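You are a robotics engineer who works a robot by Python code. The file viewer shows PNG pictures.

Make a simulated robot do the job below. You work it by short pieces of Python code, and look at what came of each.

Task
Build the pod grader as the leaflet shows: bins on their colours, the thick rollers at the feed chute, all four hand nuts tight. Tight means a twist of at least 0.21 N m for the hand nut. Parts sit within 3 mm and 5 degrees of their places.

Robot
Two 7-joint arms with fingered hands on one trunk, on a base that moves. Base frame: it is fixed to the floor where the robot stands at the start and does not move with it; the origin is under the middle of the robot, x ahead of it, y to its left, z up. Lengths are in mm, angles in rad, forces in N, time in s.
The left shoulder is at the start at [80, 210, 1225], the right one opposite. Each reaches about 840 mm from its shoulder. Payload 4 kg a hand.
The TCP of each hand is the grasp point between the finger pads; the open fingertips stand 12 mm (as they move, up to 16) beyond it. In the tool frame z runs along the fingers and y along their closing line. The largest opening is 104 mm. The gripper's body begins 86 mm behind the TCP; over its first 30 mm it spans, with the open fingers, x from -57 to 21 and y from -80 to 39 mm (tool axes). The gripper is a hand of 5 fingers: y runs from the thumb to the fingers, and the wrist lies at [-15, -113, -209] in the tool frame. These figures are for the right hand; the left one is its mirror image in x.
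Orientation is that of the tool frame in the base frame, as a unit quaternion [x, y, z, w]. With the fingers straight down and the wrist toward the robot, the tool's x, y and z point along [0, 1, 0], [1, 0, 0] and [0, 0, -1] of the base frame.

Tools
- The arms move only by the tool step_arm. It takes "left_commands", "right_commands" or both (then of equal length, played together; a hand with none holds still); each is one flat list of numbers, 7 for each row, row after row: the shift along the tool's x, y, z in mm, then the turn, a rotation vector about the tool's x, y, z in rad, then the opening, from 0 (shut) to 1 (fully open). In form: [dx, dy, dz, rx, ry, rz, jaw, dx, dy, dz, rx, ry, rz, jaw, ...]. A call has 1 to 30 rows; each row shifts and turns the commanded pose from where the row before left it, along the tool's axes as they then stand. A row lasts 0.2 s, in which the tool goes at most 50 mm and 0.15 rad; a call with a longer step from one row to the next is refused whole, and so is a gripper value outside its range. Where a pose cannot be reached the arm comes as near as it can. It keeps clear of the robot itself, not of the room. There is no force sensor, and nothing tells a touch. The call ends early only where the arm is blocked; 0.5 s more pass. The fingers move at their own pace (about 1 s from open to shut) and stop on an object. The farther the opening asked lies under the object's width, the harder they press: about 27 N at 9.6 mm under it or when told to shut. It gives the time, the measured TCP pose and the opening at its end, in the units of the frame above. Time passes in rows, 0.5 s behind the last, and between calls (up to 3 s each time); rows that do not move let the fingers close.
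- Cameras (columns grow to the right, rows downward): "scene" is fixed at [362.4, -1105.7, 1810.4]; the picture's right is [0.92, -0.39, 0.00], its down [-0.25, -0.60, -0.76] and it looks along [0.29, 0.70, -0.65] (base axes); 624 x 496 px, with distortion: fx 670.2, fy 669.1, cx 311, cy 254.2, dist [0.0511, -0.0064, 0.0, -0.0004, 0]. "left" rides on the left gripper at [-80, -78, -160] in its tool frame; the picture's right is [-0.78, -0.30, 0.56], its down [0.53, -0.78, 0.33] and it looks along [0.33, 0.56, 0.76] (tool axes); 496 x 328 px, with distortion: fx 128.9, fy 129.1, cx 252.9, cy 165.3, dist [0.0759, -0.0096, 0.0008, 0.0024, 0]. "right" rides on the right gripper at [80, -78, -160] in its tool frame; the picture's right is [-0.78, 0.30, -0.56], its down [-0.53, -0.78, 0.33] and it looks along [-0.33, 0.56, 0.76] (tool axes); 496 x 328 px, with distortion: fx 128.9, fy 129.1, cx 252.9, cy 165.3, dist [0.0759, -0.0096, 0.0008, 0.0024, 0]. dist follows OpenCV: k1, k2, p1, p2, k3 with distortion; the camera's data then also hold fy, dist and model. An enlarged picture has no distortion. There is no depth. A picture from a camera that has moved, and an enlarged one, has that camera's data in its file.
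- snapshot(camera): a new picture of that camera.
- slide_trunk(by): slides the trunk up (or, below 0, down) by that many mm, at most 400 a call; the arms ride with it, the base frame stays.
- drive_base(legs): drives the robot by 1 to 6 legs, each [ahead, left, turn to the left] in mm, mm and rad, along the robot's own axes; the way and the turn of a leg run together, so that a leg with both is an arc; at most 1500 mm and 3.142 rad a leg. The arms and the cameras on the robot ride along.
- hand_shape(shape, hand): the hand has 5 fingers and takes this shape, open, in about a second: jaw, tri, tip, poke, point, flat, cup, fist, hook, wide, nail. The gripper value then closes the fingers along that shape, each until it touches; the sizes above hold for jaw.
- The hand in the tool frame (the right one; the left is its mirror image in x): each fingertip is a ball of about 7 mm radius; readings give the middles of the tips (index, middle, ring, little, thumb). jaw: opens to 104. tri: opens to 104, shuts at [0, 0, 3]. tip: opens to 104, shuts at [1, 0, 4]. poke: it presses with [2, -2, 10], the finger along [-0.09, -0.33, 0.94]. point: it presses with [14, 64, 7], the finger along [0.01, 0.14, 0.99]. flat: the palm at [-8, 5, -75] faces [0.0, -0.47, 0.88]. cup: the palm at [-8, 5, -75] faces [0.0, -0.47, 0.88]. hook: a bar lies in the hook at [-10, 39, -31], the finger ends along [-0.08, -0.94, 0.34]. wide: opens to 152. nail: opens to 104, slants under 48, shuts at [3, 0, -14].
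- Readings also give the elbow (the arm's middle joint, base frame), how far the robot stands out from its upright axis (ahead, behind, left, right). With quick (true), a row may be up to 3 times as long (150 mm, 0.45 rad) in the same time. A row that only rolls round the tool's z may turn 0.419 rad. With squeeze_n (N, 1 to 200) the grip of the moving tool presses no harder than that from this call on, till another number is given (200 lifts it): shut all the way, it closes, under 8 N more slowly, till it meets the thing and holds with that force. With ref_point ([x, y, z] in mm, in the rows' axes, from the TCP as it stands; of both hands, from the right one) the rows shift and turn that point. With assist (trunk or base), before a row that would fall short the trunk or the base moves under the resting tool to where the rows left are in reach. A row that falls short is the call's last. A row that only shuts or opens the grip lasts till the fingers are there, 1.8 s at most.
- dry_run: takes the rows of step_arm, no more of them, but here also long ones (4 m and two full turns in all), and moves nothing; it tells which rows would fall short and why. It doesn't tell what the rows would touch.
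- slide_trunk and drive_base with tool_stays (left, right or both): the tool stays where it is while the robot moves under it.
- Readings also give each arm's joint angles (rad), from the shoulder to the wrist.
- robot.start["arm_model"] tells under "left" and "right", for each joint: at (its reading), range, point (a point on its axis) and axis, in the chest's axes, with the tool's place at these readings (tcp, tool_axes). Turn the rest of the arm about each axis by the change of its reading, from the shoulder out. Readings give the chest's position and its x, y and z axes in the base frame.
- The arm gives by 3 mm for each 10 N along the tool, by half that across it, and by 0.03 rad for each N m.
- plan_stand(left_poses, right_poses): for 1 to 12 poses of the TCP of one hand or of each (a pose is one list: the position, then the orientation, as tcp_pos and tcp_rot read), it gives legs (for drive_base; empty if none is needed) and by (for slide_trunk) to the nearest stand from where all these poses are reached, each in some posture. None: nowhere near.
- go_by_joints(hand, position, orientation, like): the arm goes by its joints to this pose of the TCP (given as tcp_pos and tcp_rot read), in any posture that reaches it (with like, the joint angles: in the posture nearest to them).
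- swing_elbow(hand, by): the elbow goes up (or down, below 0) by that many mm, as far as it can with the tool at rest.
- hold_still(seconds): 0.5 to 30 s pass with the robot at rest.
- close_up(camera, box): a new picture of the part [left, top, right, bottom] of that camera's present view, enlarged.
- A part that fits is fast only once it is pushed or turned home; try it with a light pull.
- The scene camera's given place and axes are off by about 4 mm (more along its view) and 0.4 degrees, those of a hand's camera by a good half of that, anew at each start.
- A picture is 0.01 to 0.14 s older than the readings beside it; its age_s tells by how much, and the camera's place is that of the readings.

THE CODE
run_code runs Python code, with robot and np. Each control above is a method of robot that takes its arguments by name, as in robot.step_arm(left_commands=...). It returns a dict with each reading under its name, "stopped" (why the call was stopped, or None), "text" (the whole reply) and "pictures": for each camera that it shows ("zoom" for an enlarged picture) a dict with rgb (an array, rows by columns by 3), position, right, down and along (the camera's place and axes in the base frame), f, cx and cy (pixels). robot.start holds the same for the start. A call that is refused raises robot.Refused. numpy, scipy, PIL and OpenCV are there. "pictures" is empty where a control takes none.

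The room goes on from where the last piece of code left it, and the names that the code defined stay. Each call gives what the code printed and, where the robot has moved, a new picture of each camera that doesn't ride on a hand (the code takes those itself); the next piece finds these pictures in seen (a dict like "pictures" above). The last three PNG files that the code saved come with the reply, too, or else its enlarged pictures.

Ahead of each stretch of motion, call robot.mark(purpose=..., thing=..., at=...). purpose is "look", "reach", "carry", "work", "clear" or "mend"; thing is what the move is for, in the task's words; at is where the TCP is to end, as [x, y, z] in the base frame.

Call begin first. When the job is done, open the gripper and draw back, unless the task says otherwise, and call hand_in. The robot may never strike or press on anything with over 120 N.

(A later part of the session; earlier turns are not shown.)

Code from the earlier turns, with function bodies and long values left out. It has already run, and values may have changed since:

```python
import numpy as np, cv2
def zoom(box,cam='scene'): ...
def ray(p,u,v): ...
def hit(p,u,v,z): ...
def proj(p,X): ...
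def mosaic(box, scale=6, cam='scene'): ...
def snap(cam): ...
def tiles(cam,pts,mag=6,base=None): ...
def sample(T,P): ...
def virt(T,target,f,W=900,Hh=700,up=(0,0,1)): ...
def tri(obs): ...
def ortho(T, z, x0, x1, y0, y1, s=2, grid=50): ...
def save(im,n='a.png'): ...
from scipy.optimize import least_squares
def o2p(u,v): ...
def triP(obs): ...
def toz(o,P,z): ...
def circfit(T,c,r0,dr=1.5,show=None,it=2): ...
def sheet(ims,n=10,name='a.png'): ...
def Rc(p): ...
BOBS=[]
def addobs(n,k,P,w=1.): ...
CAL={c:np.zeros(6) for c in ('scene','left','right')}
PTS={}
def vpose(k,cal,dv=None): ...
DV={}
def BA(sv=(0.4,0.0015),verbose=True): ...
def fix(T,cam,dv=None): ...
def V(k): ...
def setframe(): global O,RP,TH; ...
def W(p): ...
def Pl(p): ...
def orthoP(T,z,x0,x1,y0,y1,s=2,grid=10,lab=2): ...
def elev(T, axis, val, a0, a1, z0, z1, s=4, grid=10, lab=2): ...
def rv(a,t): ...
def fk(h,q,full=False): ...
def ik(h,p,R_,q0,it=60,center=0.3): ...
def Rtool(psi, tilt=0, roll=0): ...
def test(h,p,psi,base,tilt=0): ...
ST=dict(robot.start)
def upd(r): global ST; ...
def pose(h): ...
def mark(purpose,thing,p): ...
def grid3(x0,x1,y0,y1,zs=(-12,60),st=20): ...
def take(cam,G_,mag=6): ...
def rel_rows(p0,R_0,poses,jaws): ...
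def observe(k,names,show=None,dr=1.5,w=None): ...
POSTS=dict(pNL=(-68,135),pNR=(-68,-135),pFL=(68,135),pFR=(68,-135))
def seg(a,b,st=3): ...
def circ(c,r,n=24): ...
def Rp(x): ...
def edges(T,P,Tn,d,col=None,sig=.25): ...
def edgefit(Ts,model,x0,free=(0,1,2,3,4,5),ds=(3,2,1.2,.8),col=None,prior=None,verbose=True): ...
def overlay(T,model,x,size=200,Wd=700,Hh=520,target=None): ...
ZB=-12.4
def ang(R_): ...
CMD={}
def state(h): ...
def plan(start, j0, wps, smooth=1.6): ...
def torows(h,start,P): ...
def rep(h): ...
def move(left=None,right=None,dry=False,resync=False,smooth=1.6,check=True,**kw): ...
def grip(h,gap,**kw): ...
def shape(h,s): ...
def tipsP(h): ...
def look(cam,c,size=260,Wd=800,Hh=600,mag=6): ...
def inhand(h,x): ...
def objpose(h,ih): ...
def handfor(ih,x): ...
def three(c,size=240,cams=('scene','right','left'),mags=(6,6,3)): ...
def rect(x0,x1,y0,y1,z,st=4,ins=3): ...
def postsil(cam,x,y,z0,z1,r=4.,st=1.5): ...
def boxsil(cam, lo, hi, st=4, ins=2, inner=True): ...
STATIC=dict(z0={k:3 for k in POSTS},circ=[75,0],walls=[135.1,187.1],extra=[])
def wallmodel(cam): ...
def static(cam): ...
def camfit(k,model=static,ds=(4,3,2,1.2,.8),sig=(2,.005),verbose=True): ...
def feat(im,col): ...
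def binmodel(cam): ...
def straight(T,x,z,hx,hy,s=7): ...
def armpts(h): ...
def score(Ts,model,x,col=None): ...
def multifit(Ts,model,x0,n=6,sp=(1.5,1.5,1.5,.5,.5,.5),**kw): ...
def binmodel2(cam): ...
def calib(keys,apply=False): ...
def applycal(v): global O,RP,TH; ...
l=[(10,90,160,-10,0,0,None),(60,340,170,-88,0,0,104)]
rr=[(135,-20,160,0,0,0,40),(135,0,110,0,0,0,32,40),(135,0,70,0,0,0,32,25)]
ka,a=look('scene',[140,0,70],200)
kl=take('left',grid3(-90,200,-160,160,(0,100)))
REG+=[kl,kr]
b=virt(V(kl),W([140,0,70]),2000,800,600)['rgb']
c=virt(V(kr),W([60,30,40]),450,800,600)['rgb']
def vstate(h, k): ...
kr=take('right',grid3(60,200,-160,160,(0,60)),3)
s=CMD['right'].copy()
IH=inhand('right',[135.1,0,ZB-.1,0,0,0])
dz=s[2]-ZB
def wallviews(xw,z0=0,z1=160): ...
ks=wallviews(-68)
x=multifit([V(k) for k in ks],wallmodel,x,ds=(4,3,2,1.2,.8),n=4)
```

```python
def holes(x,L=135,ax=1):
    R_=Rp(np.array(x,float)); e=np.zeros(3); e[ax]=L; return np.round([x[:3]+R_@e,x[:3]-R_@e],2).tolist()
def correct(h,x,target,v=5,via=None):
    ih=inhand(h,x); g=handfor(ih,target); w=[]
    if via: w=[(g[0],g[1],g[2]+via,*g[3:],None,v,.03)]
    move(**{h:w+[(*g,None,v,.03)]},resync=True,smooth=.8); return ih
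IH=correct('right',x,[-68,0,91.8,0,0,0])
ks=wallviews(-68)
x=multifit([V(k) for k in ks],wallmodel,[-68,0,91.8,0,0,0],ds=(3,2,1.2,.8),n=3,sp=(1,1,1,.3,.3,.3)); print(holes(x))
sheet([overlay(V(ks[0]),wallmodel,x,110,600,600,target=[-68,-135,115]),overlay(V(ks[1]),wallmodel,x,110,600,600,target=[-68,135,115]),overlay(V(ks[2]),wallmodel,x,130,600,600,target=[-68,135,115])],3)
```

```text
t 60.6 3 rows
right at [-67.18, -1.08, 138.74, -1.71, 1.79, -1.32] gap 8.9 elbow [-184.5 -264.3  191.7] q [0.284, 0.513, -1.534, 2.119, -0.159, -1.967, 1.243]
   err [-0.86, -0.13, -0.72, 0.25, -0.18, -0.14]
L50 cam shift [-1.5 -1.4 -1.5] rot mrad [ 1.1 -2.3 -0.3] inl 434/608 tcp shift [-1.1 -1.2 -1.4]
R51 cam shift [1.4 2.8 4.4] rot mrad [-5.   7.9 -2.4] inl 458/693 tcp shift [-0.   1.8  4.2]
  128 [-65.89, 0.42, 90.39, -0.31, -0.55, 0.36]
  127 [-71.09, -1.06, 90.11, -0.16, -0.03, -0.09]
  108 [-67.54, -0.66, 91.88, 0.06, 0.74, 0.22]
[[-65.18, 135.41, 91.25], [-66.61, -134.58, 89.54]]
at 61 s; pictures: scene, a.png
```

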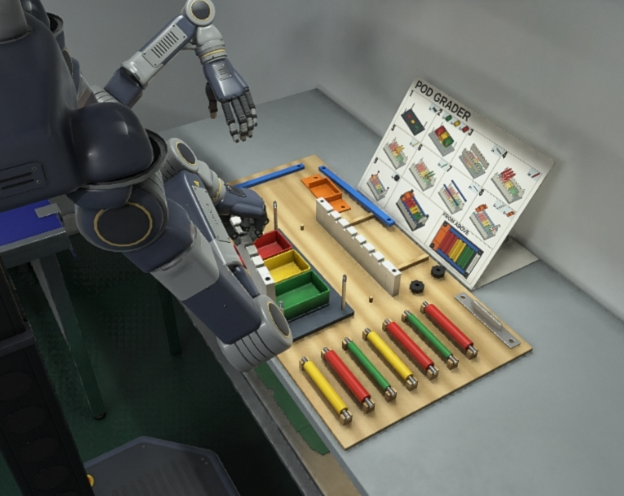

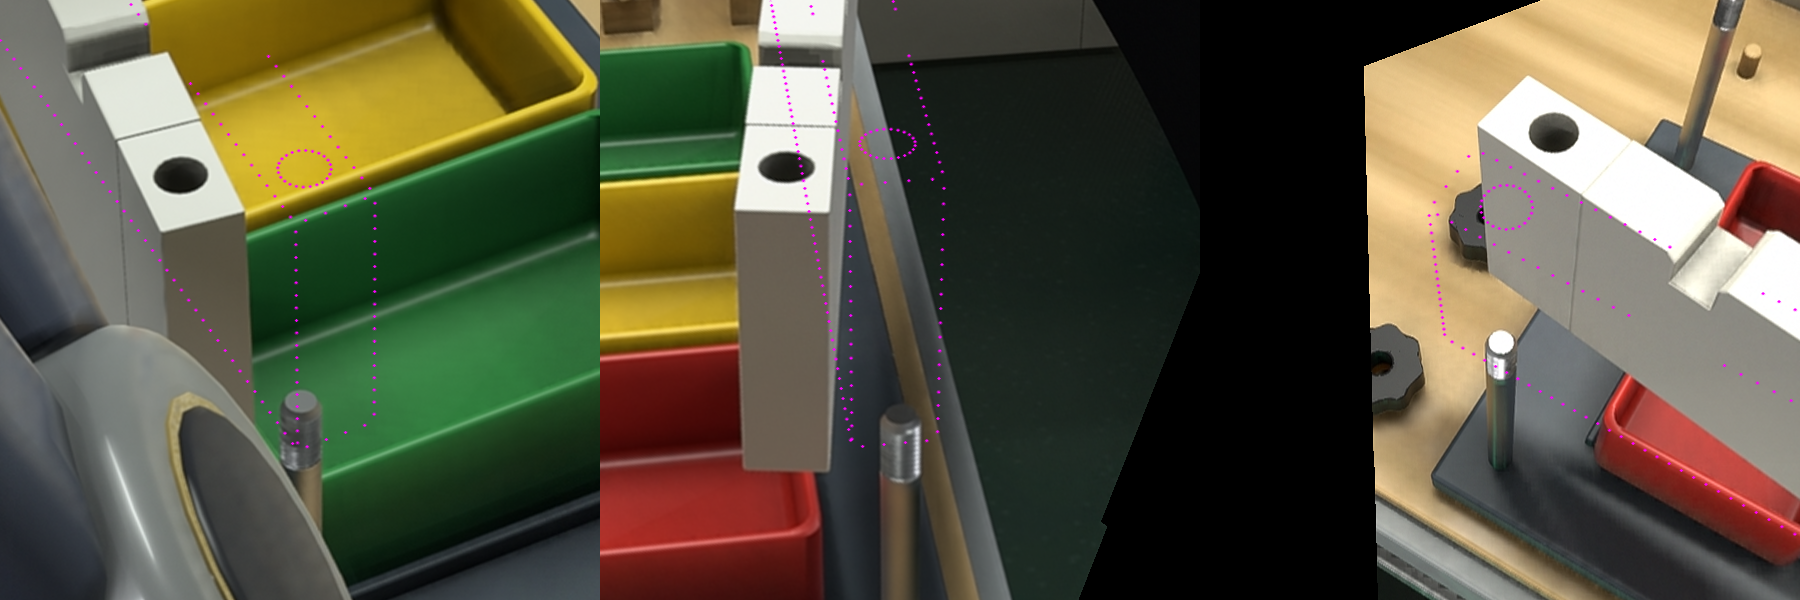

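```python
print(ST['right_fingertips'])
x1=multifit([V(k) for k in ks],wallmodel,[-68,0,91,-8,0,0],ds=(6,4,3,2,1.2,.8),n=4,sp=(1,1,1,1,.5,.5)); print(holes(x1))
ks2=wallviews(-68)
x2=multifit([V(k) for k in ks2],wallmodel,x1,ds=(6,4,3,2,1.2,.8),n=2,sp=(1,1,1,1,.5,.5)); print(holes(x2))
c=[-68,0,145]
sheet([virt(V(k),W(c),np.linalg.norm(V(k)[0]['position']-W(c))*6,600,500)['rgb'] for k in ['S46','L47','R48']+ks2],3)
```

```text
[[8.1, 11.6, 4.5], [-5.9, 11.1, 2.3], [-25.4, -4.2, -66.2], [-36.5, -5.7, -69.9], [2.9, -13.3, 3.6]]
  407 [-68.29, 0.83, 94.93, -8.89, -1.46, -0.3]
  406 [-68.29, 0.83, 94.94, -8.89, -1.45, -0.29]
  406 [-68.29, 0.83, 94.92, -8.89, -1.46, -0.3]
[[-47.41, 134.2, 94.23], [-89.17, -132.55, 95.63]]
L53 cam shift [-1.5 -1.4 -1.6] rot mrad [ 1.1 -2.3 -0.3] inl 441/603 tcp shift [-1.2 -1.2 -1.5]
R54 cam shift [1.5 2.9 4.4] rot mrad [-5.2  8.  -2.5] inl 462/691 tcp shift [0.  1.9 4.2]
  407 [-68.28, 0.85, 94.94, -8.89, -1.47, -0.28]
  407 [-68.28, 0.84, 94.94, -8.89, -1.47, -0.29]
[[-47.4, 134.22, 94.27], [-89.15, -132.53, 95.6]]
at 61 s; pictures: a.png
```

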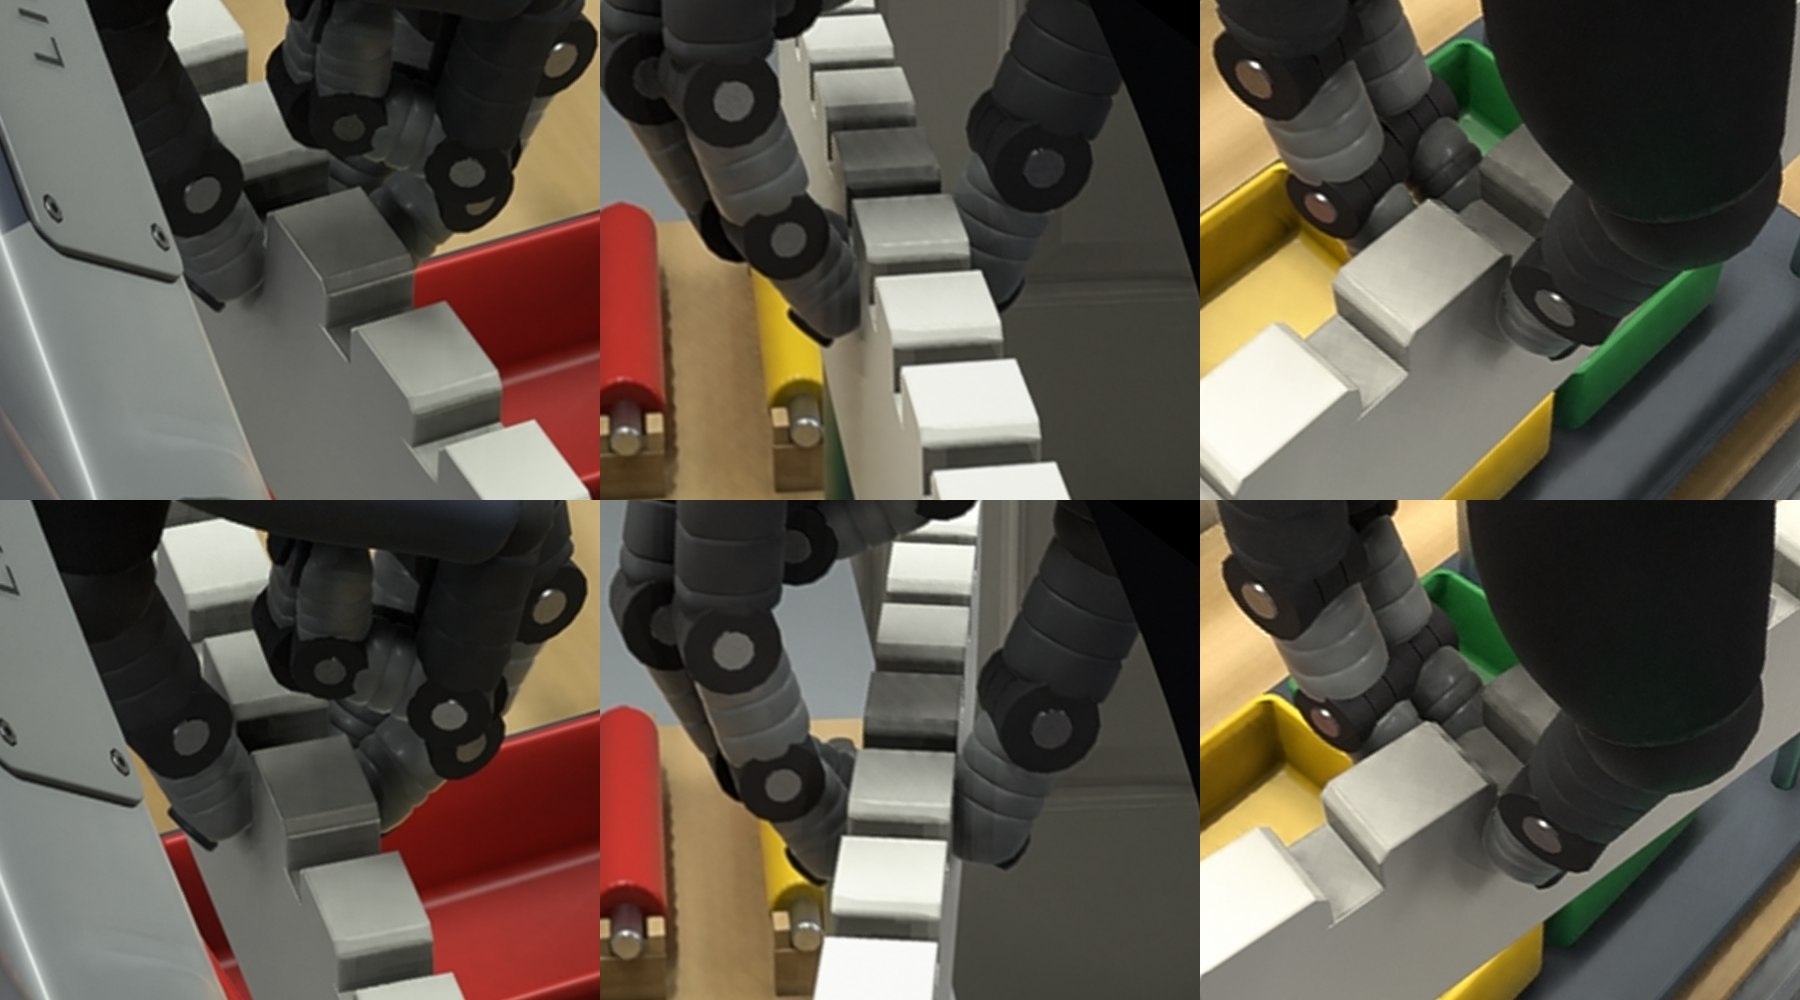

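```python
def quickwall(x):
    g=np.vstack([grid3(x[0]-30,x[0]+30,-155,155,np.linspace(x[2],x[2]+60,3),15)])
    k1=take('scene',g); k2=take('left',g); DV[k2]=DV[ks2[1]].copy()
    return multifit([V(k1),V(k2)],wallmodel,x,ds=(8,6,4,3,2,1.2,.8),n=7,sp=(1,1,1,4,1,1))
x=x2
for i in range(2):
    upd(robot.hold_still(seconds=.6)); print(ST['time'],ST['right_finger_gap'],ST['right_fingertips']); x=quickwall(x)
```

```text
61.2 8.9 [[8.1, 11.6, 4.5], [-5.9, 11.1, 2.3], [-25.4, -4.2, -66.2], [-36.5, -5.7, -69.9], [2.9, -13.3, 3.6]]
  316 [-68.58, 0.14, 94.12, -8.59, -1.42, -0.29]
  314 [-68.69, -0.65, 93.86, -8.62, -1.43, -0.62]
  190 [-69.74, 1.99, 98.13, -9.3, -1.65, -1.09]
61.8 8.9 [[8.1, 11.6, 4.5], [-5.9, 11.1, 2.3], [-25.4, -4.2, -66.2], [-36.5, -5.7, -69.9], [2.9, -13.3, 3.6]]
  289 [-68.24, 0.36, 93.83, -7.75, -1.58, -0.3]
  289 [-68.24, 0.38, 93.85, -7.75, -1.58, -0.29]
  170 [-74.51, -2.31, 95.08, -9.64, 0.68, -1.01]
at 62 s; pictures: scene, 730_zoom.png, 732_zoom.png, 733_zoom.png
```

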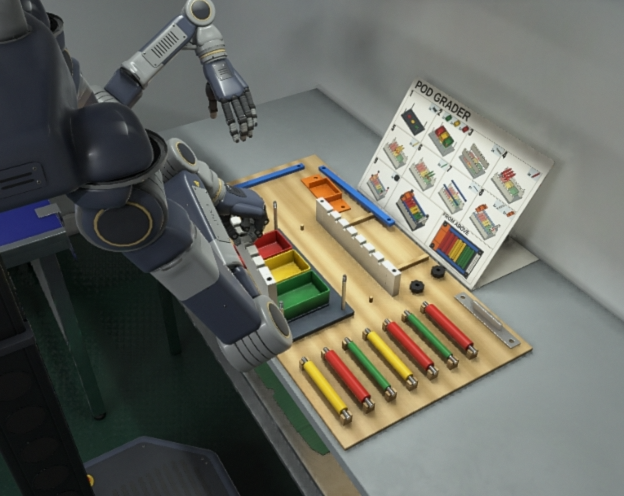

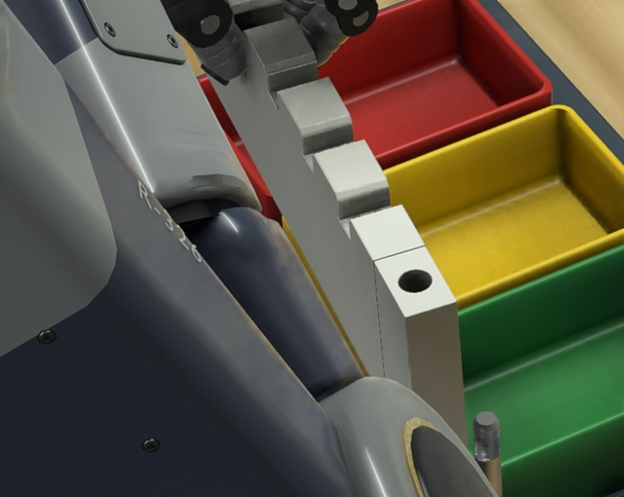

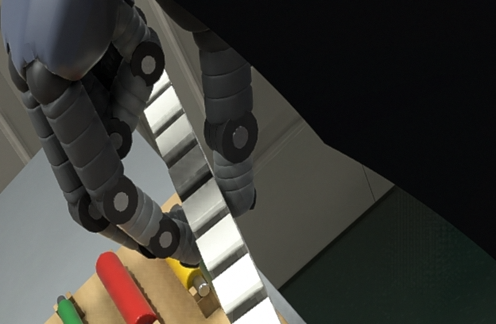

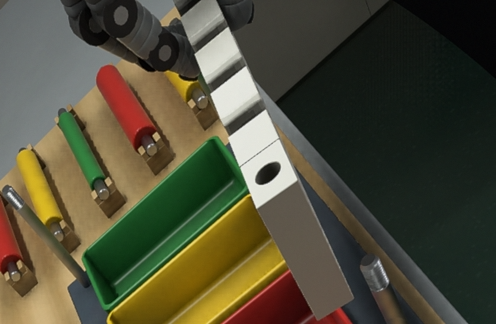

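```python
def trackwall(x,kl_dv):
    R_=Rp(x); e=[x[:3]+R_@[0,s*135,30] for s in(1,-1)]
    def g(c): return W([c+[a,b,d] for a in(-35,0,35) for b in(-25,0,25) for d in(-30,30)])
    k1=take('scene',g(e[1])); k2=take('left',g(e[0])); DV[k2]=kl_dv.copy()
    res=[]
    for dy in(0,-2.5,2.5,-5,5):
        y=edgefit([V(k1),V(k2)],wallmodel,x+[0,0,0,dy,0,0],ds=(6,4,3,2,1.2,.8),verbose=False); res.append((score([V(k1),V(k2)],wallmodel,y),y))
    res.sort(key=lambda a:-a[0]); print(ST['time'],'%.0f'%res[0][0],np.round(res[0][1],2).tolist()); return res[0][1]
for i in range(6):
    upd(robot.hold_still(seconds=.5)); x=trackwall(x,DV[ks2[1]])
print(ST['right_finger_gap'],ST['right_fingertips'])
save(np.zeros((8,8,3),np.uint8))
```

```text
62.3 183 [-69.1, -2.91, 94.67, -7.76, -1.34, -1.02]
62.8 210 [-70.52, -6.17, 95.22, -4.6, -0.34, -1.36]
63.3 248 [-68.7, -1.3, 91.23, 1.21, 0.46, -0.55]
63.8 228 [-69.61, -0.54, 91.45, -5.77, 0.85, -0.54]
64.3 247 [-69.08, 2.51, 90.99, 1.17, 0.98, 0.43]
64.8 278 [-68.91, 0.26, 91.39, -3.3, 0.39, -0.12]
9.2 [[9.0, 12.0, 4.0], [-5.1, 11.1, 3.8], [-25.4, -4.2, -66.2], [-36.5, -5.7, -69.9], [0.7, -13.1, 3.1]]
at 65 s; pictures: scene, a.png
```

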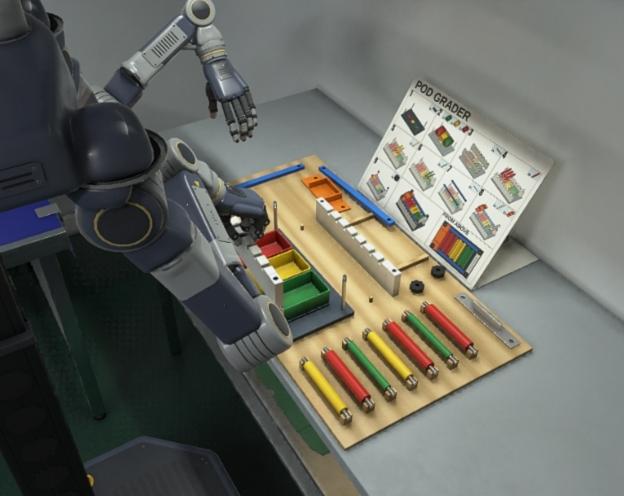

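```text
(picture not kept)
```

```python
grip('right',0,squeeze_n=14)
x=trackwall(x,DV[ks2[1]])
for i in range(5):
    upd(robot.hold_still(seconds=.5)); x=trackwall(x,DV[ks2[1]]); print('    ',ST['right_finger_gap'],ST['right_fingertips'])
save(look('left',[-68,0,145],120,600,500)[1])
```

```text
right at [-67.38, -1.05, 138.94, -1.63, 1.71, -1.24] gap 9.9 elbow [-184.9 -264.7  191.2] q [0.283, 0.515, -1.534, 2.119, -0.159, -1.967, 1.243]
   err [-1.06, -0.1, -0.52, 0.32, -0.26, -0.05]
   tips [[9.4, 11.1, 2.8], [-5.9, 10.5, 4.2], [-25.4, -4.2, -66.2], [-36.5, -5.7, -69.9], [1.7, -13.8, 2.8]]
65.5 250 [-67.66, 2.62, 90.77, 0.33, -2.38, 0.21]
66.0 282 [-68.54, 0.5, 90.86, -3.35, -1.27, -0.6]
     10.0 [[9.7, 12.4, 4.1], [-9.4, 11.4, 3.8], [-25.4, -4.2, -66.2], [-36.5, -5.7, -69.9], [1.7, -13.8, 2.8]]
66.5 266 [-69.08, 0.37, 90.71, -3.73, -0.17, -0.58]
     10.0 [[8.8, 12.5, 4.4], [-10.5, 11.3, 4.4], [-25.4, -4.2, -66.2], [-36.5, -5.7, -69.9], [0.9, -14.2, 2.9]]
67.0 273 [-68.21, 0.93, 90.87, -1.78, -0.96, -0.15]
     11.8 [[10.9, 12.4, 3.1], [-8.9, 12.2, 3.9], [-25.4, -4.2, -66.2], [-36.5, -5.7, -69.9], [0.9, -14.2, 2.9]]
67.5 264 [-68.04, 0.51, 91.02, -0.59, -0.96, -0.01]
     11.9 [[10.9, 12.4, 3.1], [-8.9, 12.2, 3.9], [-25.4, -4.2, -66.2], [-36.5, -5.7, -69.9], [0.9, -14.2, 2.9]]
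68.0 271 [-68.05, 0.62, 90.98, -0.59, -0.94, -0.01]
     11.9 [[10.9, 12.4, 3.1], [-8.9, 12.2, 3.9], [-25.4, -4.2, -66.2], [-36.5, -5.7, -69.9], [0.9, -14.2, 2.9]]
at 68 s; pictures: scene, a.png
```

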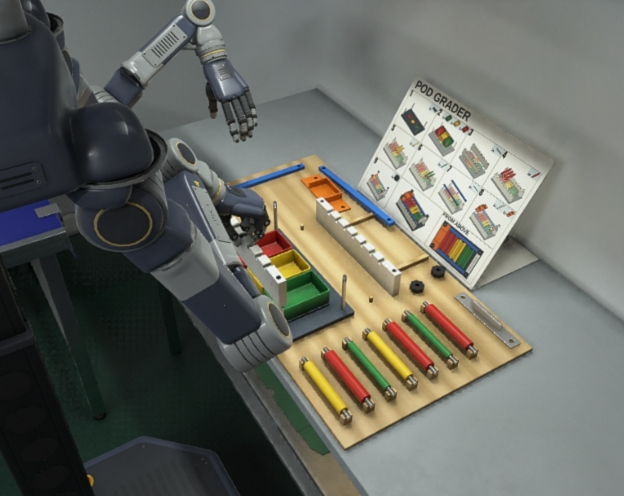

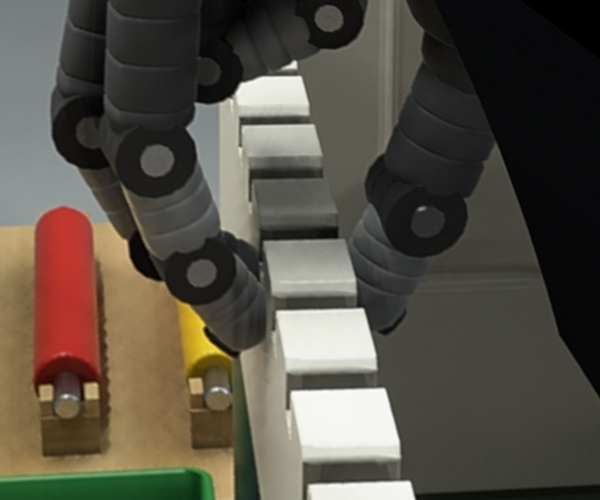

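```python
IH=correct('right',x,[-68,0,90.8,0,0,0],v=2)
upd(robot.hold_still(seconds=.5))
ks=wallviews(-68,60,160)
x=multifit([V(k) for k in ks],wallmodel,[-68,0,90.8,0,0,0],ds=(4,3,2,1.2,.8),n=4,sp=(1,1,1,1,.3,.3)); print(holes(x))
def endpics(ks,x,xw,z,model=None):
    model=model or wallmodel
    def mm(c):
        M=model((c-x[:3])@Rp(x)); return np.vstack([static(c),np.c_[M[:,:3]@Rp(x).T+x[:3],M[:,3:]]])
    sheet([overlay(V(ks[0]),mm,np.zeros(6),110,600,600,target=[xw,-135,z]),overlay(V(ks[1]),mm,np.zeros(6),110,600,600,target=[xw,135,z]),overlay(V(ks[2]),mm,np.zeros(6),130,600,600,target=[xw,135,z])],3)
endpics(ks,x,-68,115)
```

```text
t 68.6 2 rows
right at [-67.65, -0.81, 138.84, -1.07, 1.31, -1.14] gap 11.9 elbow [-185.3 -267.6  188.2] q [0.297, 0.513, -1.534, 2.124, -0.145, -1.958, 1.23]
   err [-1.12, 0.86, 0.1, 0.05, 0.37, 0.12]
L85 cam shift [ 0.  -2.9  2.1] rot mrad [ 6.4  2.6 -0.3] inl 416/607 tcp shift [-0.4 -1.9  1.4]
R86 cam shift [1.3 3.5 2.9] rot mrad [-4.1  7.6 -5.9] inl 486/722 tcp shift [-0.4  2.4  2.6]
  401 [-68.21, 0.92, 92.17, -0.17, -0.41, 0.87]
  400 [-68.21, 0.91, 92.17, -0.17, -0.41, 0.87]
  400 [-68.21, 0.91, 92.17, -0.16, -0.42, 0.86]
[[-67.84, 135.9, 94.22], [-68.59, -134.07, 90.12]]
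at 69 s; pictures: scene, a.png
```

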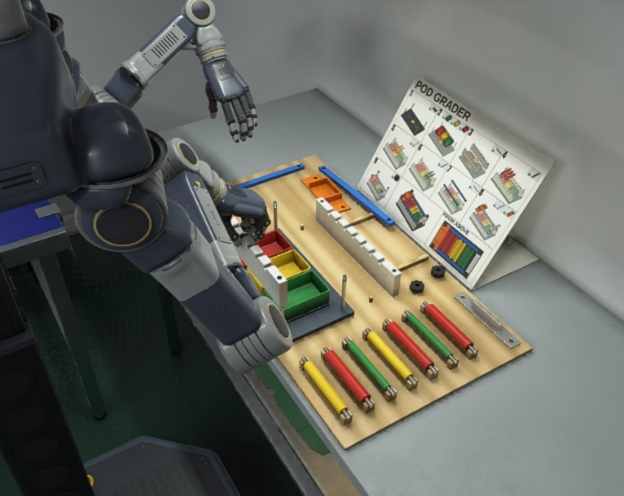

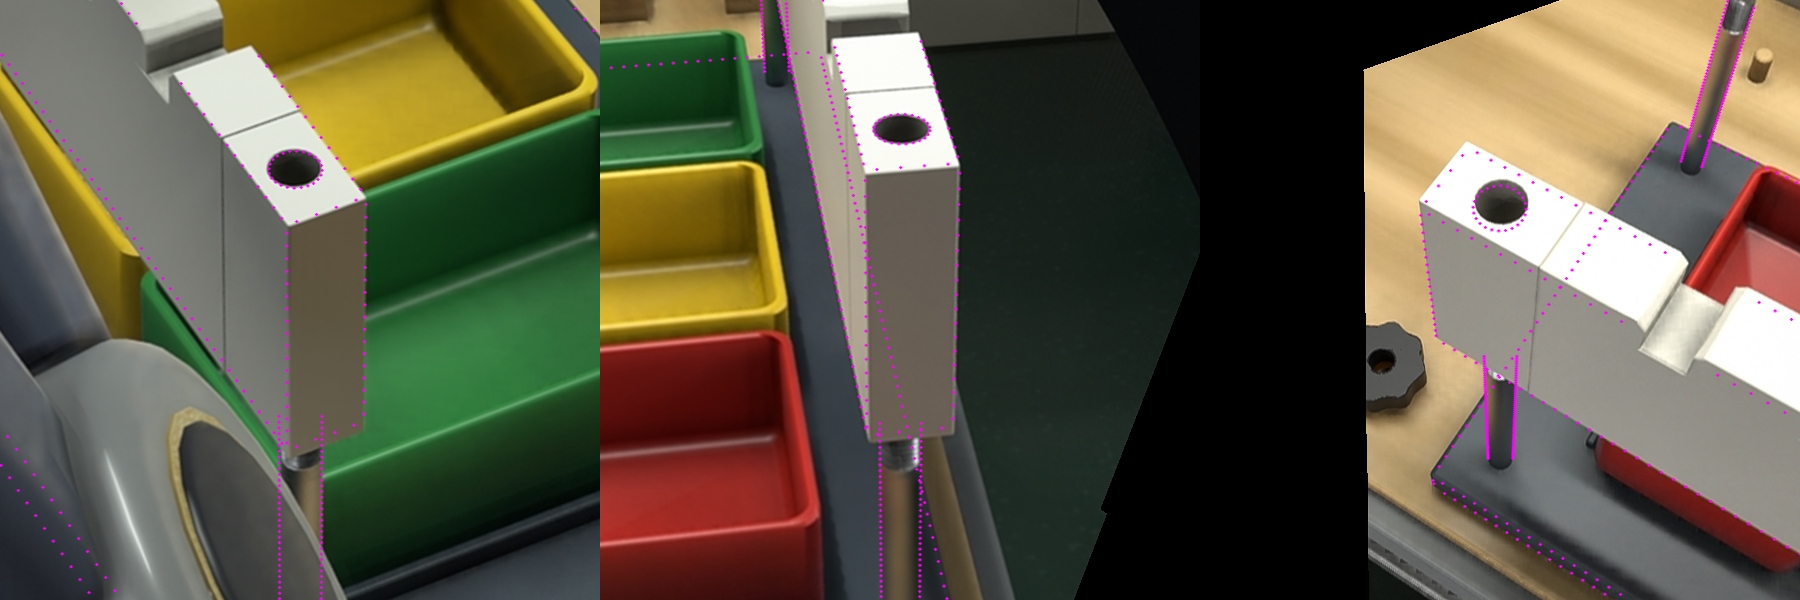

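```python
def railmodel(cam): return np.vstack([boxsil(cam,[-7.5,-146,0],[7.5,146,8],3),circ([0,135,8],4.8),circ([0,-135,8],4.8)])
def barmodel(cam): return np.vstack([boxsil(cam,[-12,-80,0],[12,80,3],3),circ([0,68,3],4.8),circ([0,-68,3],4.8)])
def chutemodel(cam):
    M=boxsil(cam,[-35,-80,0],[15,80,3],3); M=M[~((M[:,0]>14)&(np.abs(M[:,1])<50))]
    return np.vstack([M,circ([0,68,3],4.8),circ([0,-68,3],4.8)])
RR={'red':10.25,'yellow':8.75,'green':6.75}
def cylsil(cam,r,y0,y1,st=3):
    d=np.array([cam[0],cam[2]]); D=np.linalg.norm(d); a=np.arctan2(d[1],d[0]); b=np.arccos(r/D)
    return np.vstack([seg([r*np.cos(t),y0,r*np.sin(t)],[r*np.cos(t),y1,r*np.sin(t)],st) for t in(a+b,a-b)])
def ring(cam,r,y,n=28,near=True):
    th=np.linspace(0,2*np.pi,n,endpoint=False); M=np.c_[r*np.cos(th),np.full(n,y),r*np.sin(th),-np.sin(th),np.zeros(n),np.cos(th)]
    f=(M[:,0]*cam[0]+M[:,2]*cam[2])>r*r
    return M[f] if near else M[~f]
def rollermodel(col):
    def m(cam):
        r=RR[col]; out=[cylsil(cam,r,-55,55)]
        for s in(1,-1):
            facing=cam[1]*s>58
            out.append(ring(cam,r-.3,s*57.8,28,not facing)); out.append(ring(cam,3.8,s*74,16,not cam[1]*s>74))
        return np.vstack(out)
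    return m
def mid(a,b,dz):
    p,q=Pl(PTS[a]),Pl(PTS[b]); d=p-q; x=np.r_[(p+q)/2,np.degrees(np.arctan2(d[1],d[0]))-90,0,np.degrees(np.arcsin(d[2]/np.linalg.norm(d)))]; x[2]-=dz; return x
OBJ={'railA':[railmodel,mid('bAf','bAn',8)],'railB':[railmodel,mid('bBL','bBR',8)],'bar':[barmodel,mid('gL','gR',3)],'chute':[chutemodel,mid('oL','oR',3)]}
ims=[]
for n,vs in (('railA',('S0','L0')),('railB',('S0','L1')),('bar',('S0','R2')),('chute',('S0','L1'))):
    m,x_=OBJ[n]; print(n,x_); ims+=[overlay(V(k),m,x_,330 if 'rail' in n else 200,900,420) for k in vs]
sheet(ims,2,'a.png')
ROL=[]
ims=[]
for col,xx in zip(['yellow','red','green','yellow','red','green','red'],np.arange(-69,210,46)):
    y=edgefit([V(k) for k in('S0','R0','R2')],rollermodel(col),[xx,-280.5,7.6,0,0,0],(0,1,2,3),col=col,ds=(2,1.2,.8)); ROL.append([col,y])
    if len(ROL)<4: ims+=[overlay(V(k),rollermodel(col),y,170,900,420) for k in('S0','R2')]
sheet(ims,2,'b.png')
```

```text
railA [117.5 349.2 -12.5 -89.4   0.   -0. ]
railB [302.8 173.5  -4.6   0.9   0.   -3. ]
bar [ 298.  -291.7  -12.8   -0.     0.     0. ]
chute [261.1 221.1 -12.4  -3.3   0.    0. ]
fit [-70.23, -280.18, 9.91, 0.01, 0.0, 0.0] ['13/116', '50/116', '38/116']
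fit [-20.11, -280.24, 6.88, 0.08, 0.0, 0.0] ['77/116', '34/116', '55/112']
fit [22.69, -279.89, 8.71, 0.08, 0.0, 0.0] ['14/116', '54/116', '51/116']
fit [71.58, -280.09, 6.8, 0.07, 0.0, 0.0] ['81/116', '95/116', '23/114']
fit [114.1, -279.91, 8.29, 0.04, 0.0, 0.0] ['7/116', '74/116', '55/116']
fit [161.49, -279.56, 7.26, -0.03, 0.0, 0.0] ['14/116', '78/116', '55/114']
fit [210.05, -279.37, 6.03, -0.05, 0.0, 0.0] ['82/116', '51/116', '103/116']
at 69 s; pictures: a.png, b.png
```

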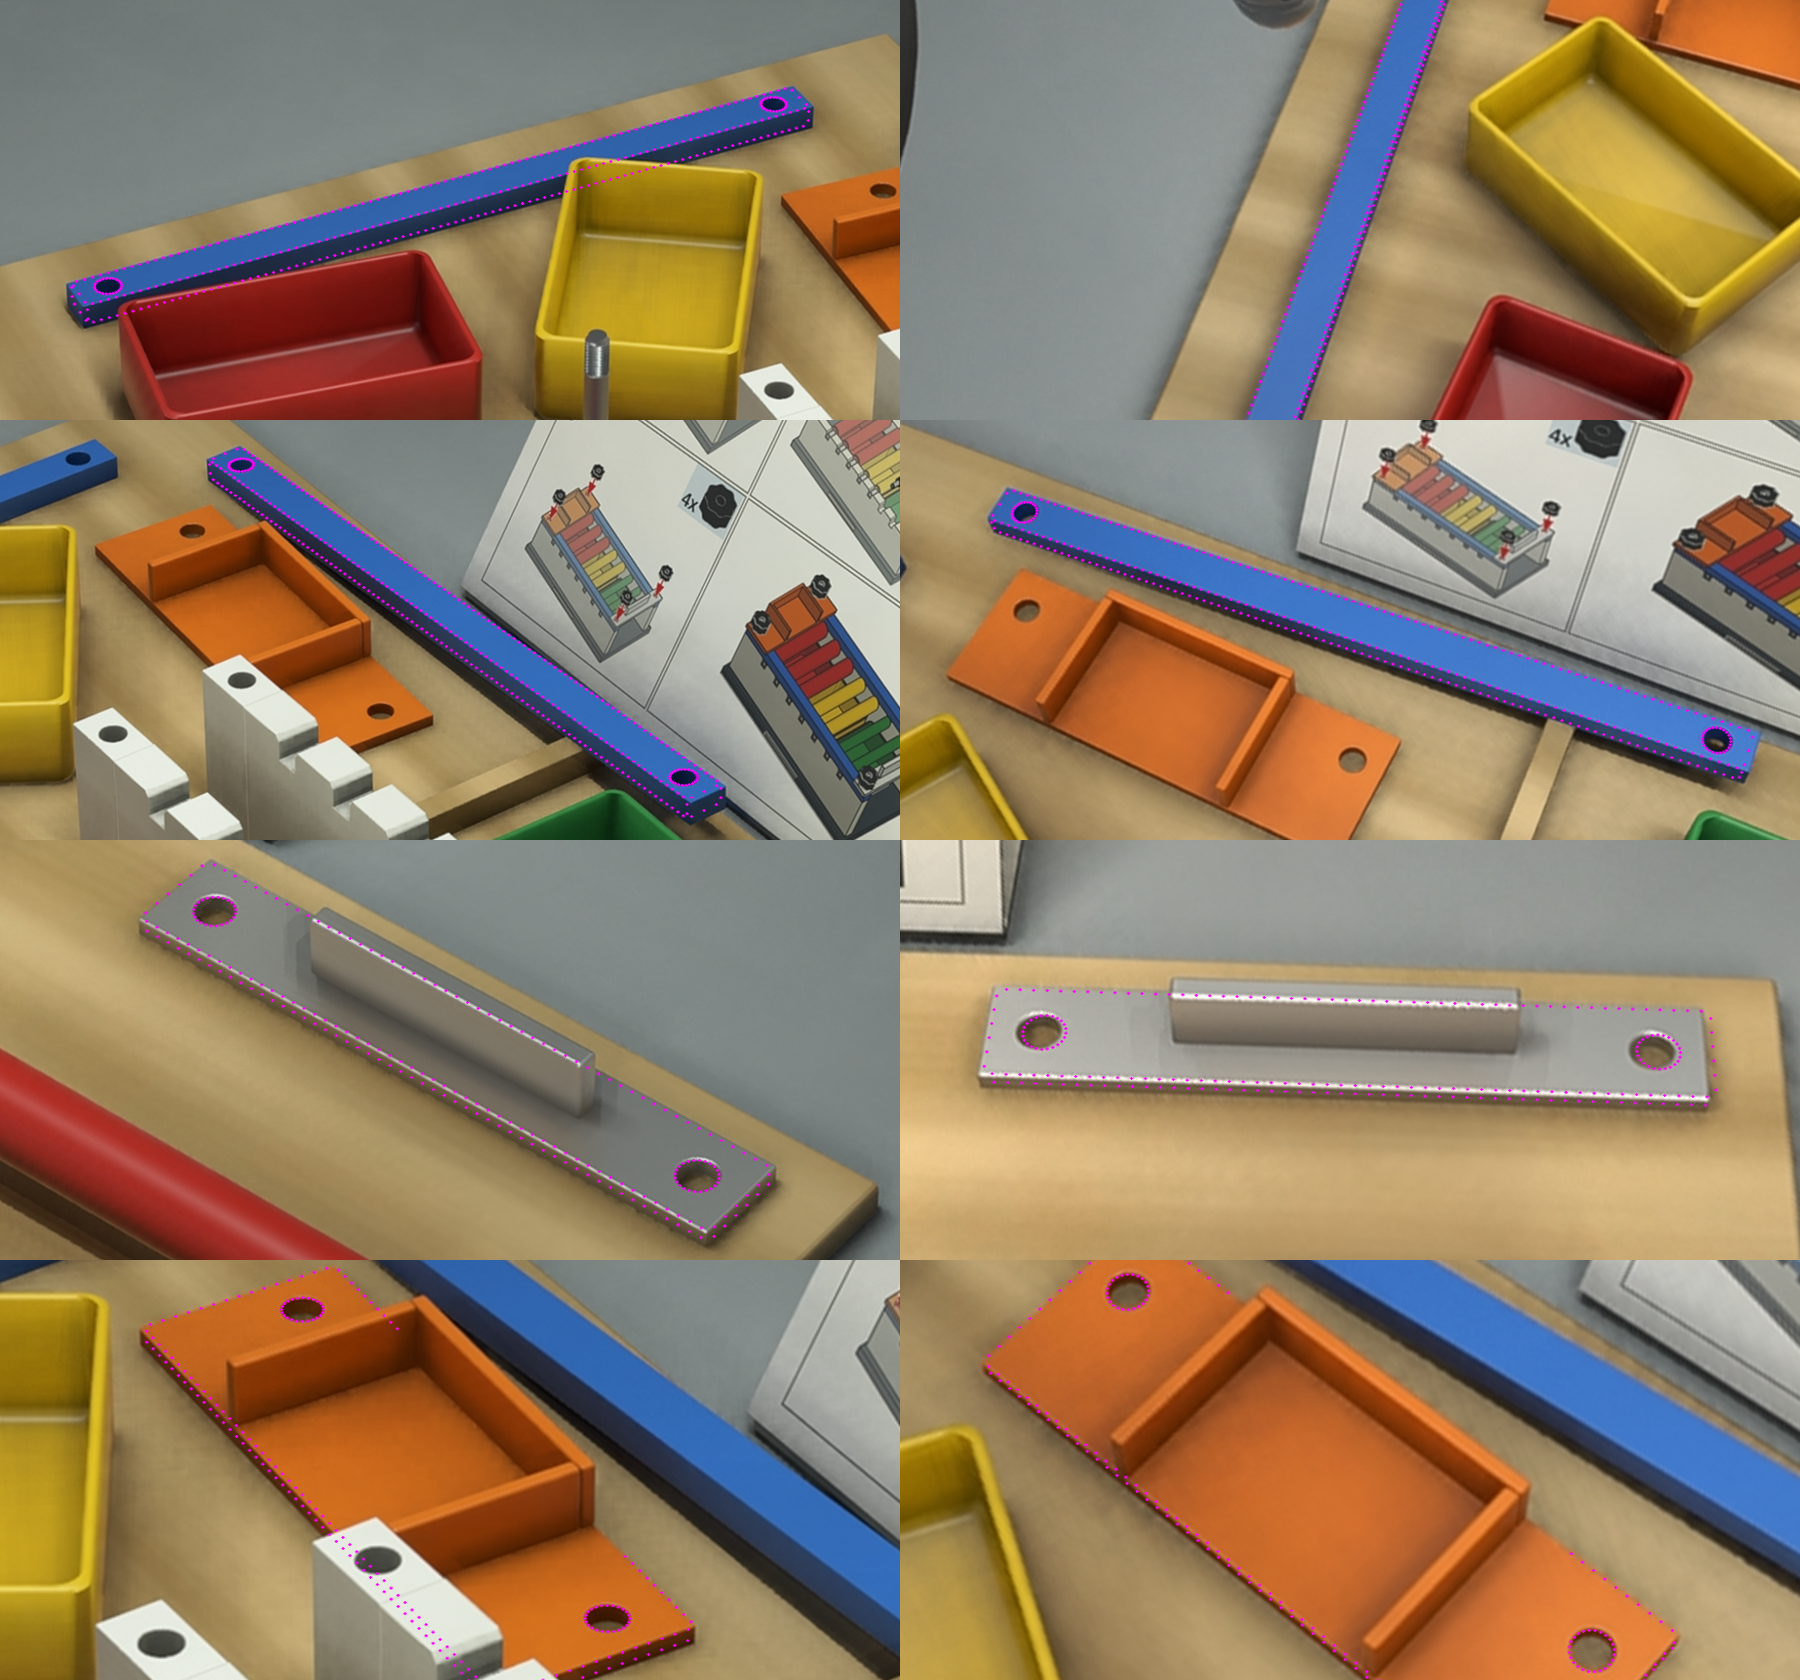

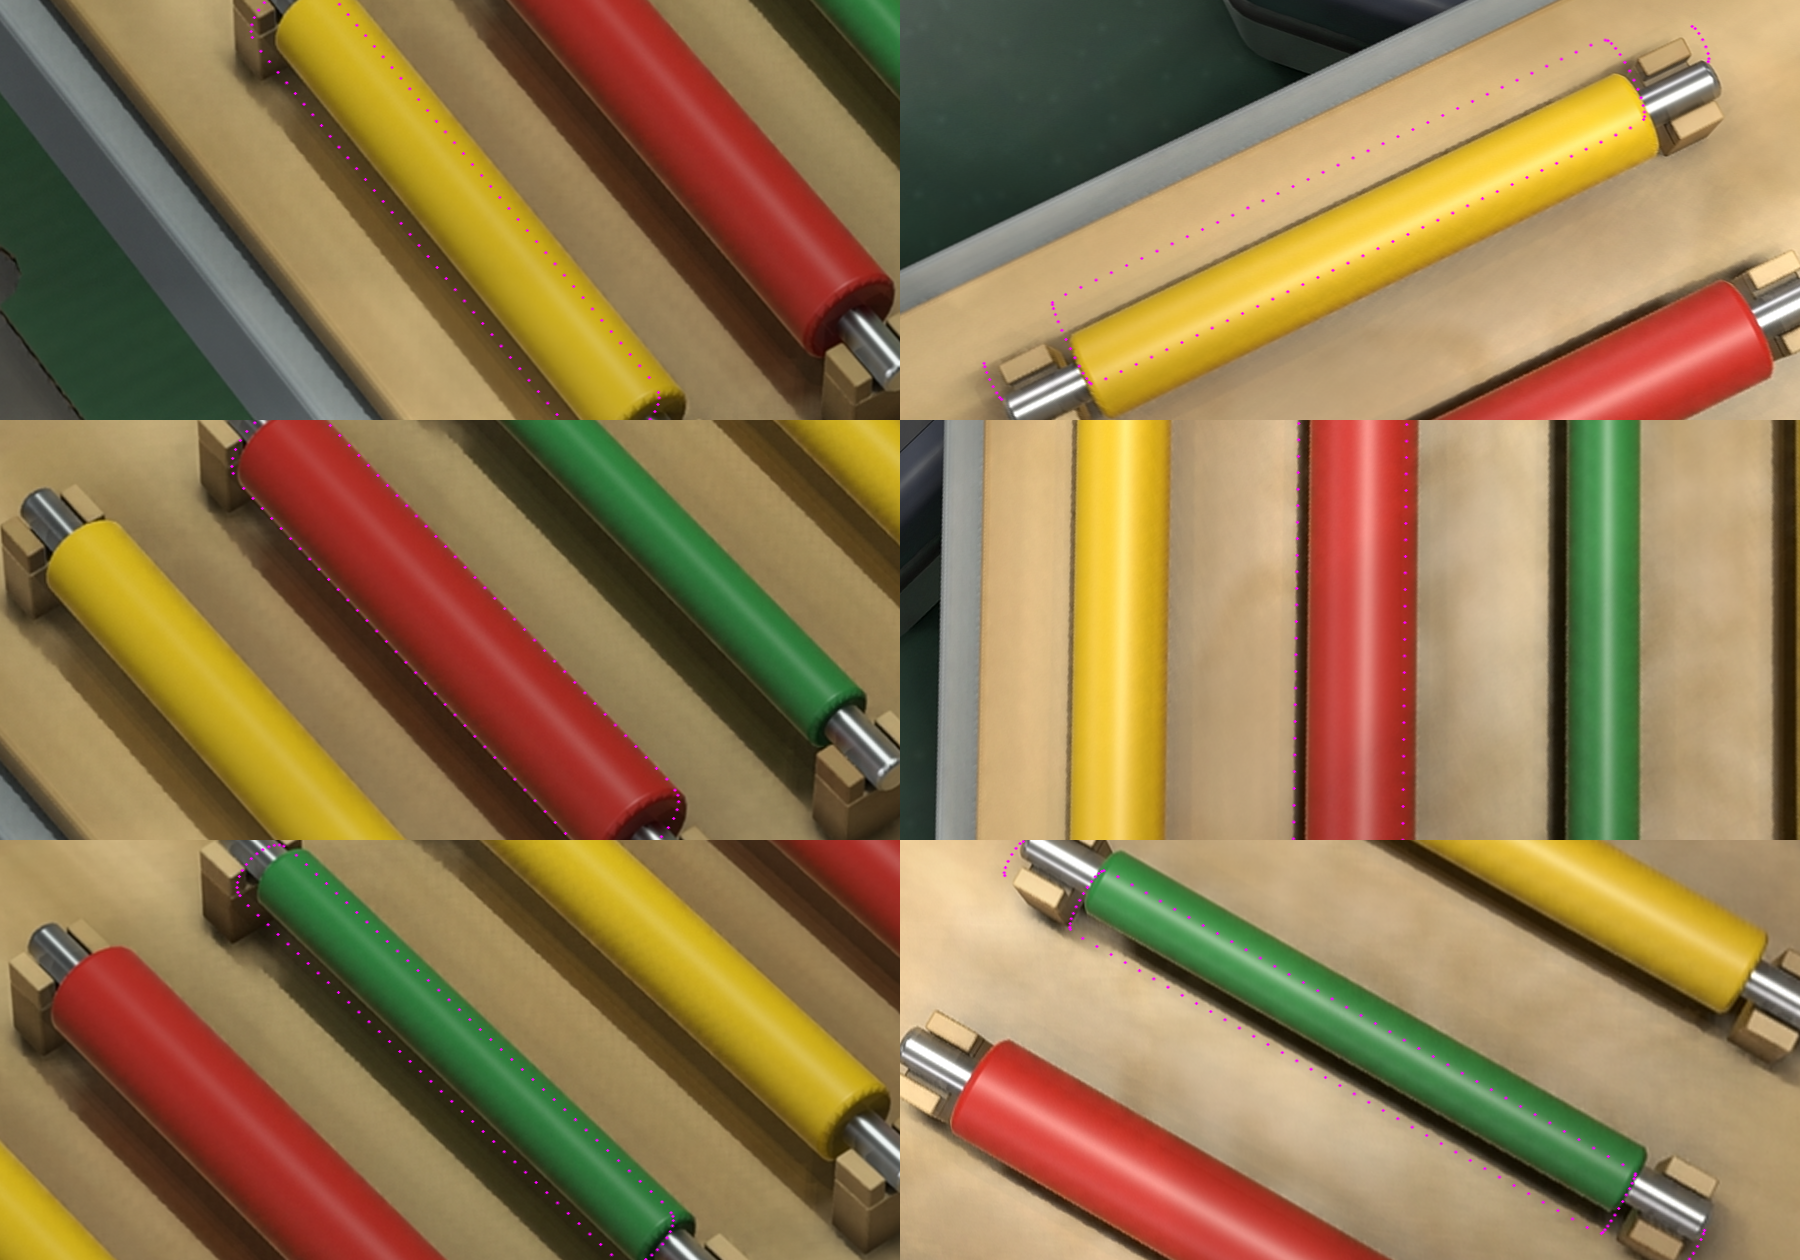

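```python
sc6=np.array([1,1,1,1e-3,1e-3,1e-3])
def pnp(k):
    ob=[o for o in BOBS if o[1]==k]; P=np.array([PTS[o[0]] for o in ob]); d=np.array([o[2] for o in ob]); w=np.array([o[3] for o in ob])
    def f(y):
        o,R_=vpose(k,CAL,y*sc6); return np.r_[(np.cross((P-o)@R_,d)*w[:,None]/.1).ravel(),y/[1,1,1,3,3,3]]
    s=least_squares(f,np.zeros(6)); DV[k]=s.x*sc6; print(k,s.x,np.abs(s.fun[:-6]).max()*.1)
for k in('L0','R0','L1','R2'): pnp(k)
EV=('S0','L0','R0','L1','R2')
def probe(name,fn,d=1.5,col=None):
    out=name+': '
    for k in EV:
        T=V(k); M=fn(Pl(T[0]['position'])); P=W(M[:,:3]); Q,n,w=edges(T,P,M[:,3:]@RP.T,d,col); m=w>.4
        out+=' | '+k+' '+(str(np.round(np.median((Q-P)[m]@RP,axis=0),2).tolist()) if m.sum()>5 else '-')
    print(out)
for nm,a,b in(('plate near top',[-84,-140,-.4],[-84,140,-.4]),('plate far top',[84,-140,-.4],[84,140,-.4]),('plate left',[-80,151,-.4],[80,151,-.4]),('plate right',[-80,-151,-.4],[80,-151,-.4]),('plate near bot',[-84,-140,ZB],[-84,140,ZB]),('plate right bot',[-80,-151,ZB],[80,-151,ZB])):
    probe(nm,lambda c:seg(a,b))
for n,(px,py) in POSTS.items():
    for half in(0,1):
        probe(n+str(half),lambda c:np.array_split(postsil(c,px,py,30,85),2)[half])
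ROL=[]
for col,xx in zip(['yellow','red','green','yellow','red','green','red'],np.arange(-65,220,46)):
    y=multifit([V(k) for k in('S0','R0','R2')],rollermodel(col),[xx,-280,7.6,0,0,0],free=(0,1,2,3),col=col,ds=(3,2,1.2,.8),n=3); ROL.append([col,y])
sheet([overlay(V(k),rollermodel(col),y,170,900,420) for col,y in ROL[:3] for k in('S0','R2')],2,'b.png')
```

```text
L0 [-1.3 -0.4 -0.1  0.2  1.5  1.2] 0.08340114935167264
R0 [-0.5 -0.5 -0.8 -1.5  3.4 -1. ] 0.038314245236676925
L1 [-1.4  0.1 -0.2 -1.9  1.7  0.6] 0.06513416763814348
R2 [-1.3  0.4 -1.7 -2.1  2.3  1.7] 0.06021691613045732
plate near top:  | S0 [-0.61, 0.0, -0.25] | L0 [-0.59, 0.0, -0.13] | R0 [0.1, 0.0, 0.06] | L1 [-0.51, 0.0, 0.18] | R2 -
plate far top:  | S0 [0.16, -0.0, 0.09] | L0 [0.1, 0.0, 0.06] | R0 [-0.08, 0.0, -0.09] | L1 [-0.48, 0.0, -0.01] | R2 [0.41, 0.0, 0.11]
plate left:  | S0 [0.0, -0.08, -0.09] | L0 [0.0, -0.35, 0.08] | R0 [0.0, 0.15, 0.1] | L1 [0.0, -0.47, -0.08] | R2 -
plate right:  | S0 [0.0, -0.57, -0.45] | L0 [0.0, 0.09, -0.08] | R0 [-0.0, 0.36, -0.04] | L1 [0.0, -0.21, 0.11] | R2 [-0.0, 0.34, 0.13]
plate near bot:  | S0 [-0.39, 0.0, -0.16] | L0 [-0.47, 0.0, -0.1] | R0 [-0.1, -0.0, -0.06] | L1 - | R2 [-1.36, 0.0, 0.22]
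plate right bot:  | S0 [0.0, -0.14, -0.11] | L0 - | R0 [0.0, -1.13, 0.13] | L1 - | R2 [0.0, -0.28, -0.11]
pNL0:  | S0 [0.11, -0.04, 0.0] | L0 [-0.04, -0.04, 0.0] | R0 [0.0, 0.0, 0.0] | L1 [0.0, 0.0, 0.0] | R2 -
pNL1:  | S0 [-0.06, 0.02, 0.0] | L0 [0.09, 0.08, 0.0] | R0 [-0.08, 0.09, 0.0] | L1 [0.0, 0.0, 0.0] | R2 -
pNR0:  | S0 [0.11, -0.06, 0.0] | L0 [-0.17, -0.05, 0.0] | R0 [-0.03, -0.24, 0.0] | L1 - | R2 -
pNR1:  | S0 [0.05, -0.03, 0.0] | L0 [0.0, 0.0, 0.0] | R0 [0.06, 0.42, 0.0] | L1 - | R2 -
pFL0:  | S0 [0.11, -0.05, 0.0] | L0 [-0.05, -0.11, 0.0] | R0 [0.08, -0.13, 0.0] | L1 [0.12, 0.02, 0.0] | R2 -
pFL1:  | S0 [-0.05, 0.03, 0.0] | L0 [0.05, 0.11, 0.0] | R0 [-0.03, 0.05, 0.0] | L1 [-0.06, -0.0, 0.0] | R2 -
pFR0:  | S0 [0.15, -0.1, 0.0] | L0 [-0.15, -0.1, 0.0] | R0 [-0.02, -0.24, 0.0] | L1 [-0.06, 0.0, 0.0] | R2 [0.16, -0.08, 0.0]
pFR1:  | S0 [-0.05, 0.03, 0.0] | L0 [0.05, 0.03, 0.0] | R0 [0.01, 0.06, 0.0] | L1 [0.06, -0.0, 0.0] | R2 [0.05, -0.03, 0.0]
  222 [-64.4, -280.68, 3.52, 0.05, 0.0, 0.0]
  221 [-64.37, -279.78, 3.71, 0.07, 0.0, 0.0]
  215 [-64.36, -280.35, 3.81, 0.04, 0.0, 0.0]
  193 [-18.55, -280.66, 4.64, 0.02, 0.0, 0.0]
  186 [-18.18, -279.67, 3.45, 0.12, 0.0, 0.0]
  186 [-18.44, -279.77, 3.82, -0.01, 0.0, 0.0]
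  221 [27.68, -279.59, 3.49, 0.06, 0.0, 0.0]
  220 [27.53, -279.66, 3.65, -0.01, 0.0, 0.0]
  111 [23.54, -280.25, 7.7, -0.04, 0.0, 0.0]
  219 [72.08, -280.66, 6.04, -0.01, 0.0, 0.0]
  217 [73.33, -280.57, 4.91, 0.01, 0.0, 0.0]
  215 [73.42, -280.51, 4.79, 0.04, 0.0, 0.0]
  198 [119.85, -279.69, 3.4, 0.08, 0.0, 0.0]
  193 [119.24, -280.4, 4.66, -0.01, 0.0, 0.0]
  186 [119.45, -280.25, 4.47, 0.08, 0.0, 0.0]
  232 [165.46, -280.66, 3.82, 0.01, 0.0, 0.0]
  231 [165.46, -280.64, 3.82, 0.01, 0.0, 0.0]
  230 [165.43, -279.78, 3.86, -0.04, 0.0, 0.0]
  186 [211.97, -279.65, 3.35, 0.04, 0.0, 0.0]
  183 [211.22, -280.41, 4.67, 0.13, 0.0, 0.0]
  183 [211.22, -280.43, 4.67, 0.14, 0.0, 0.0]
at 69 s; pictures: b.png
```

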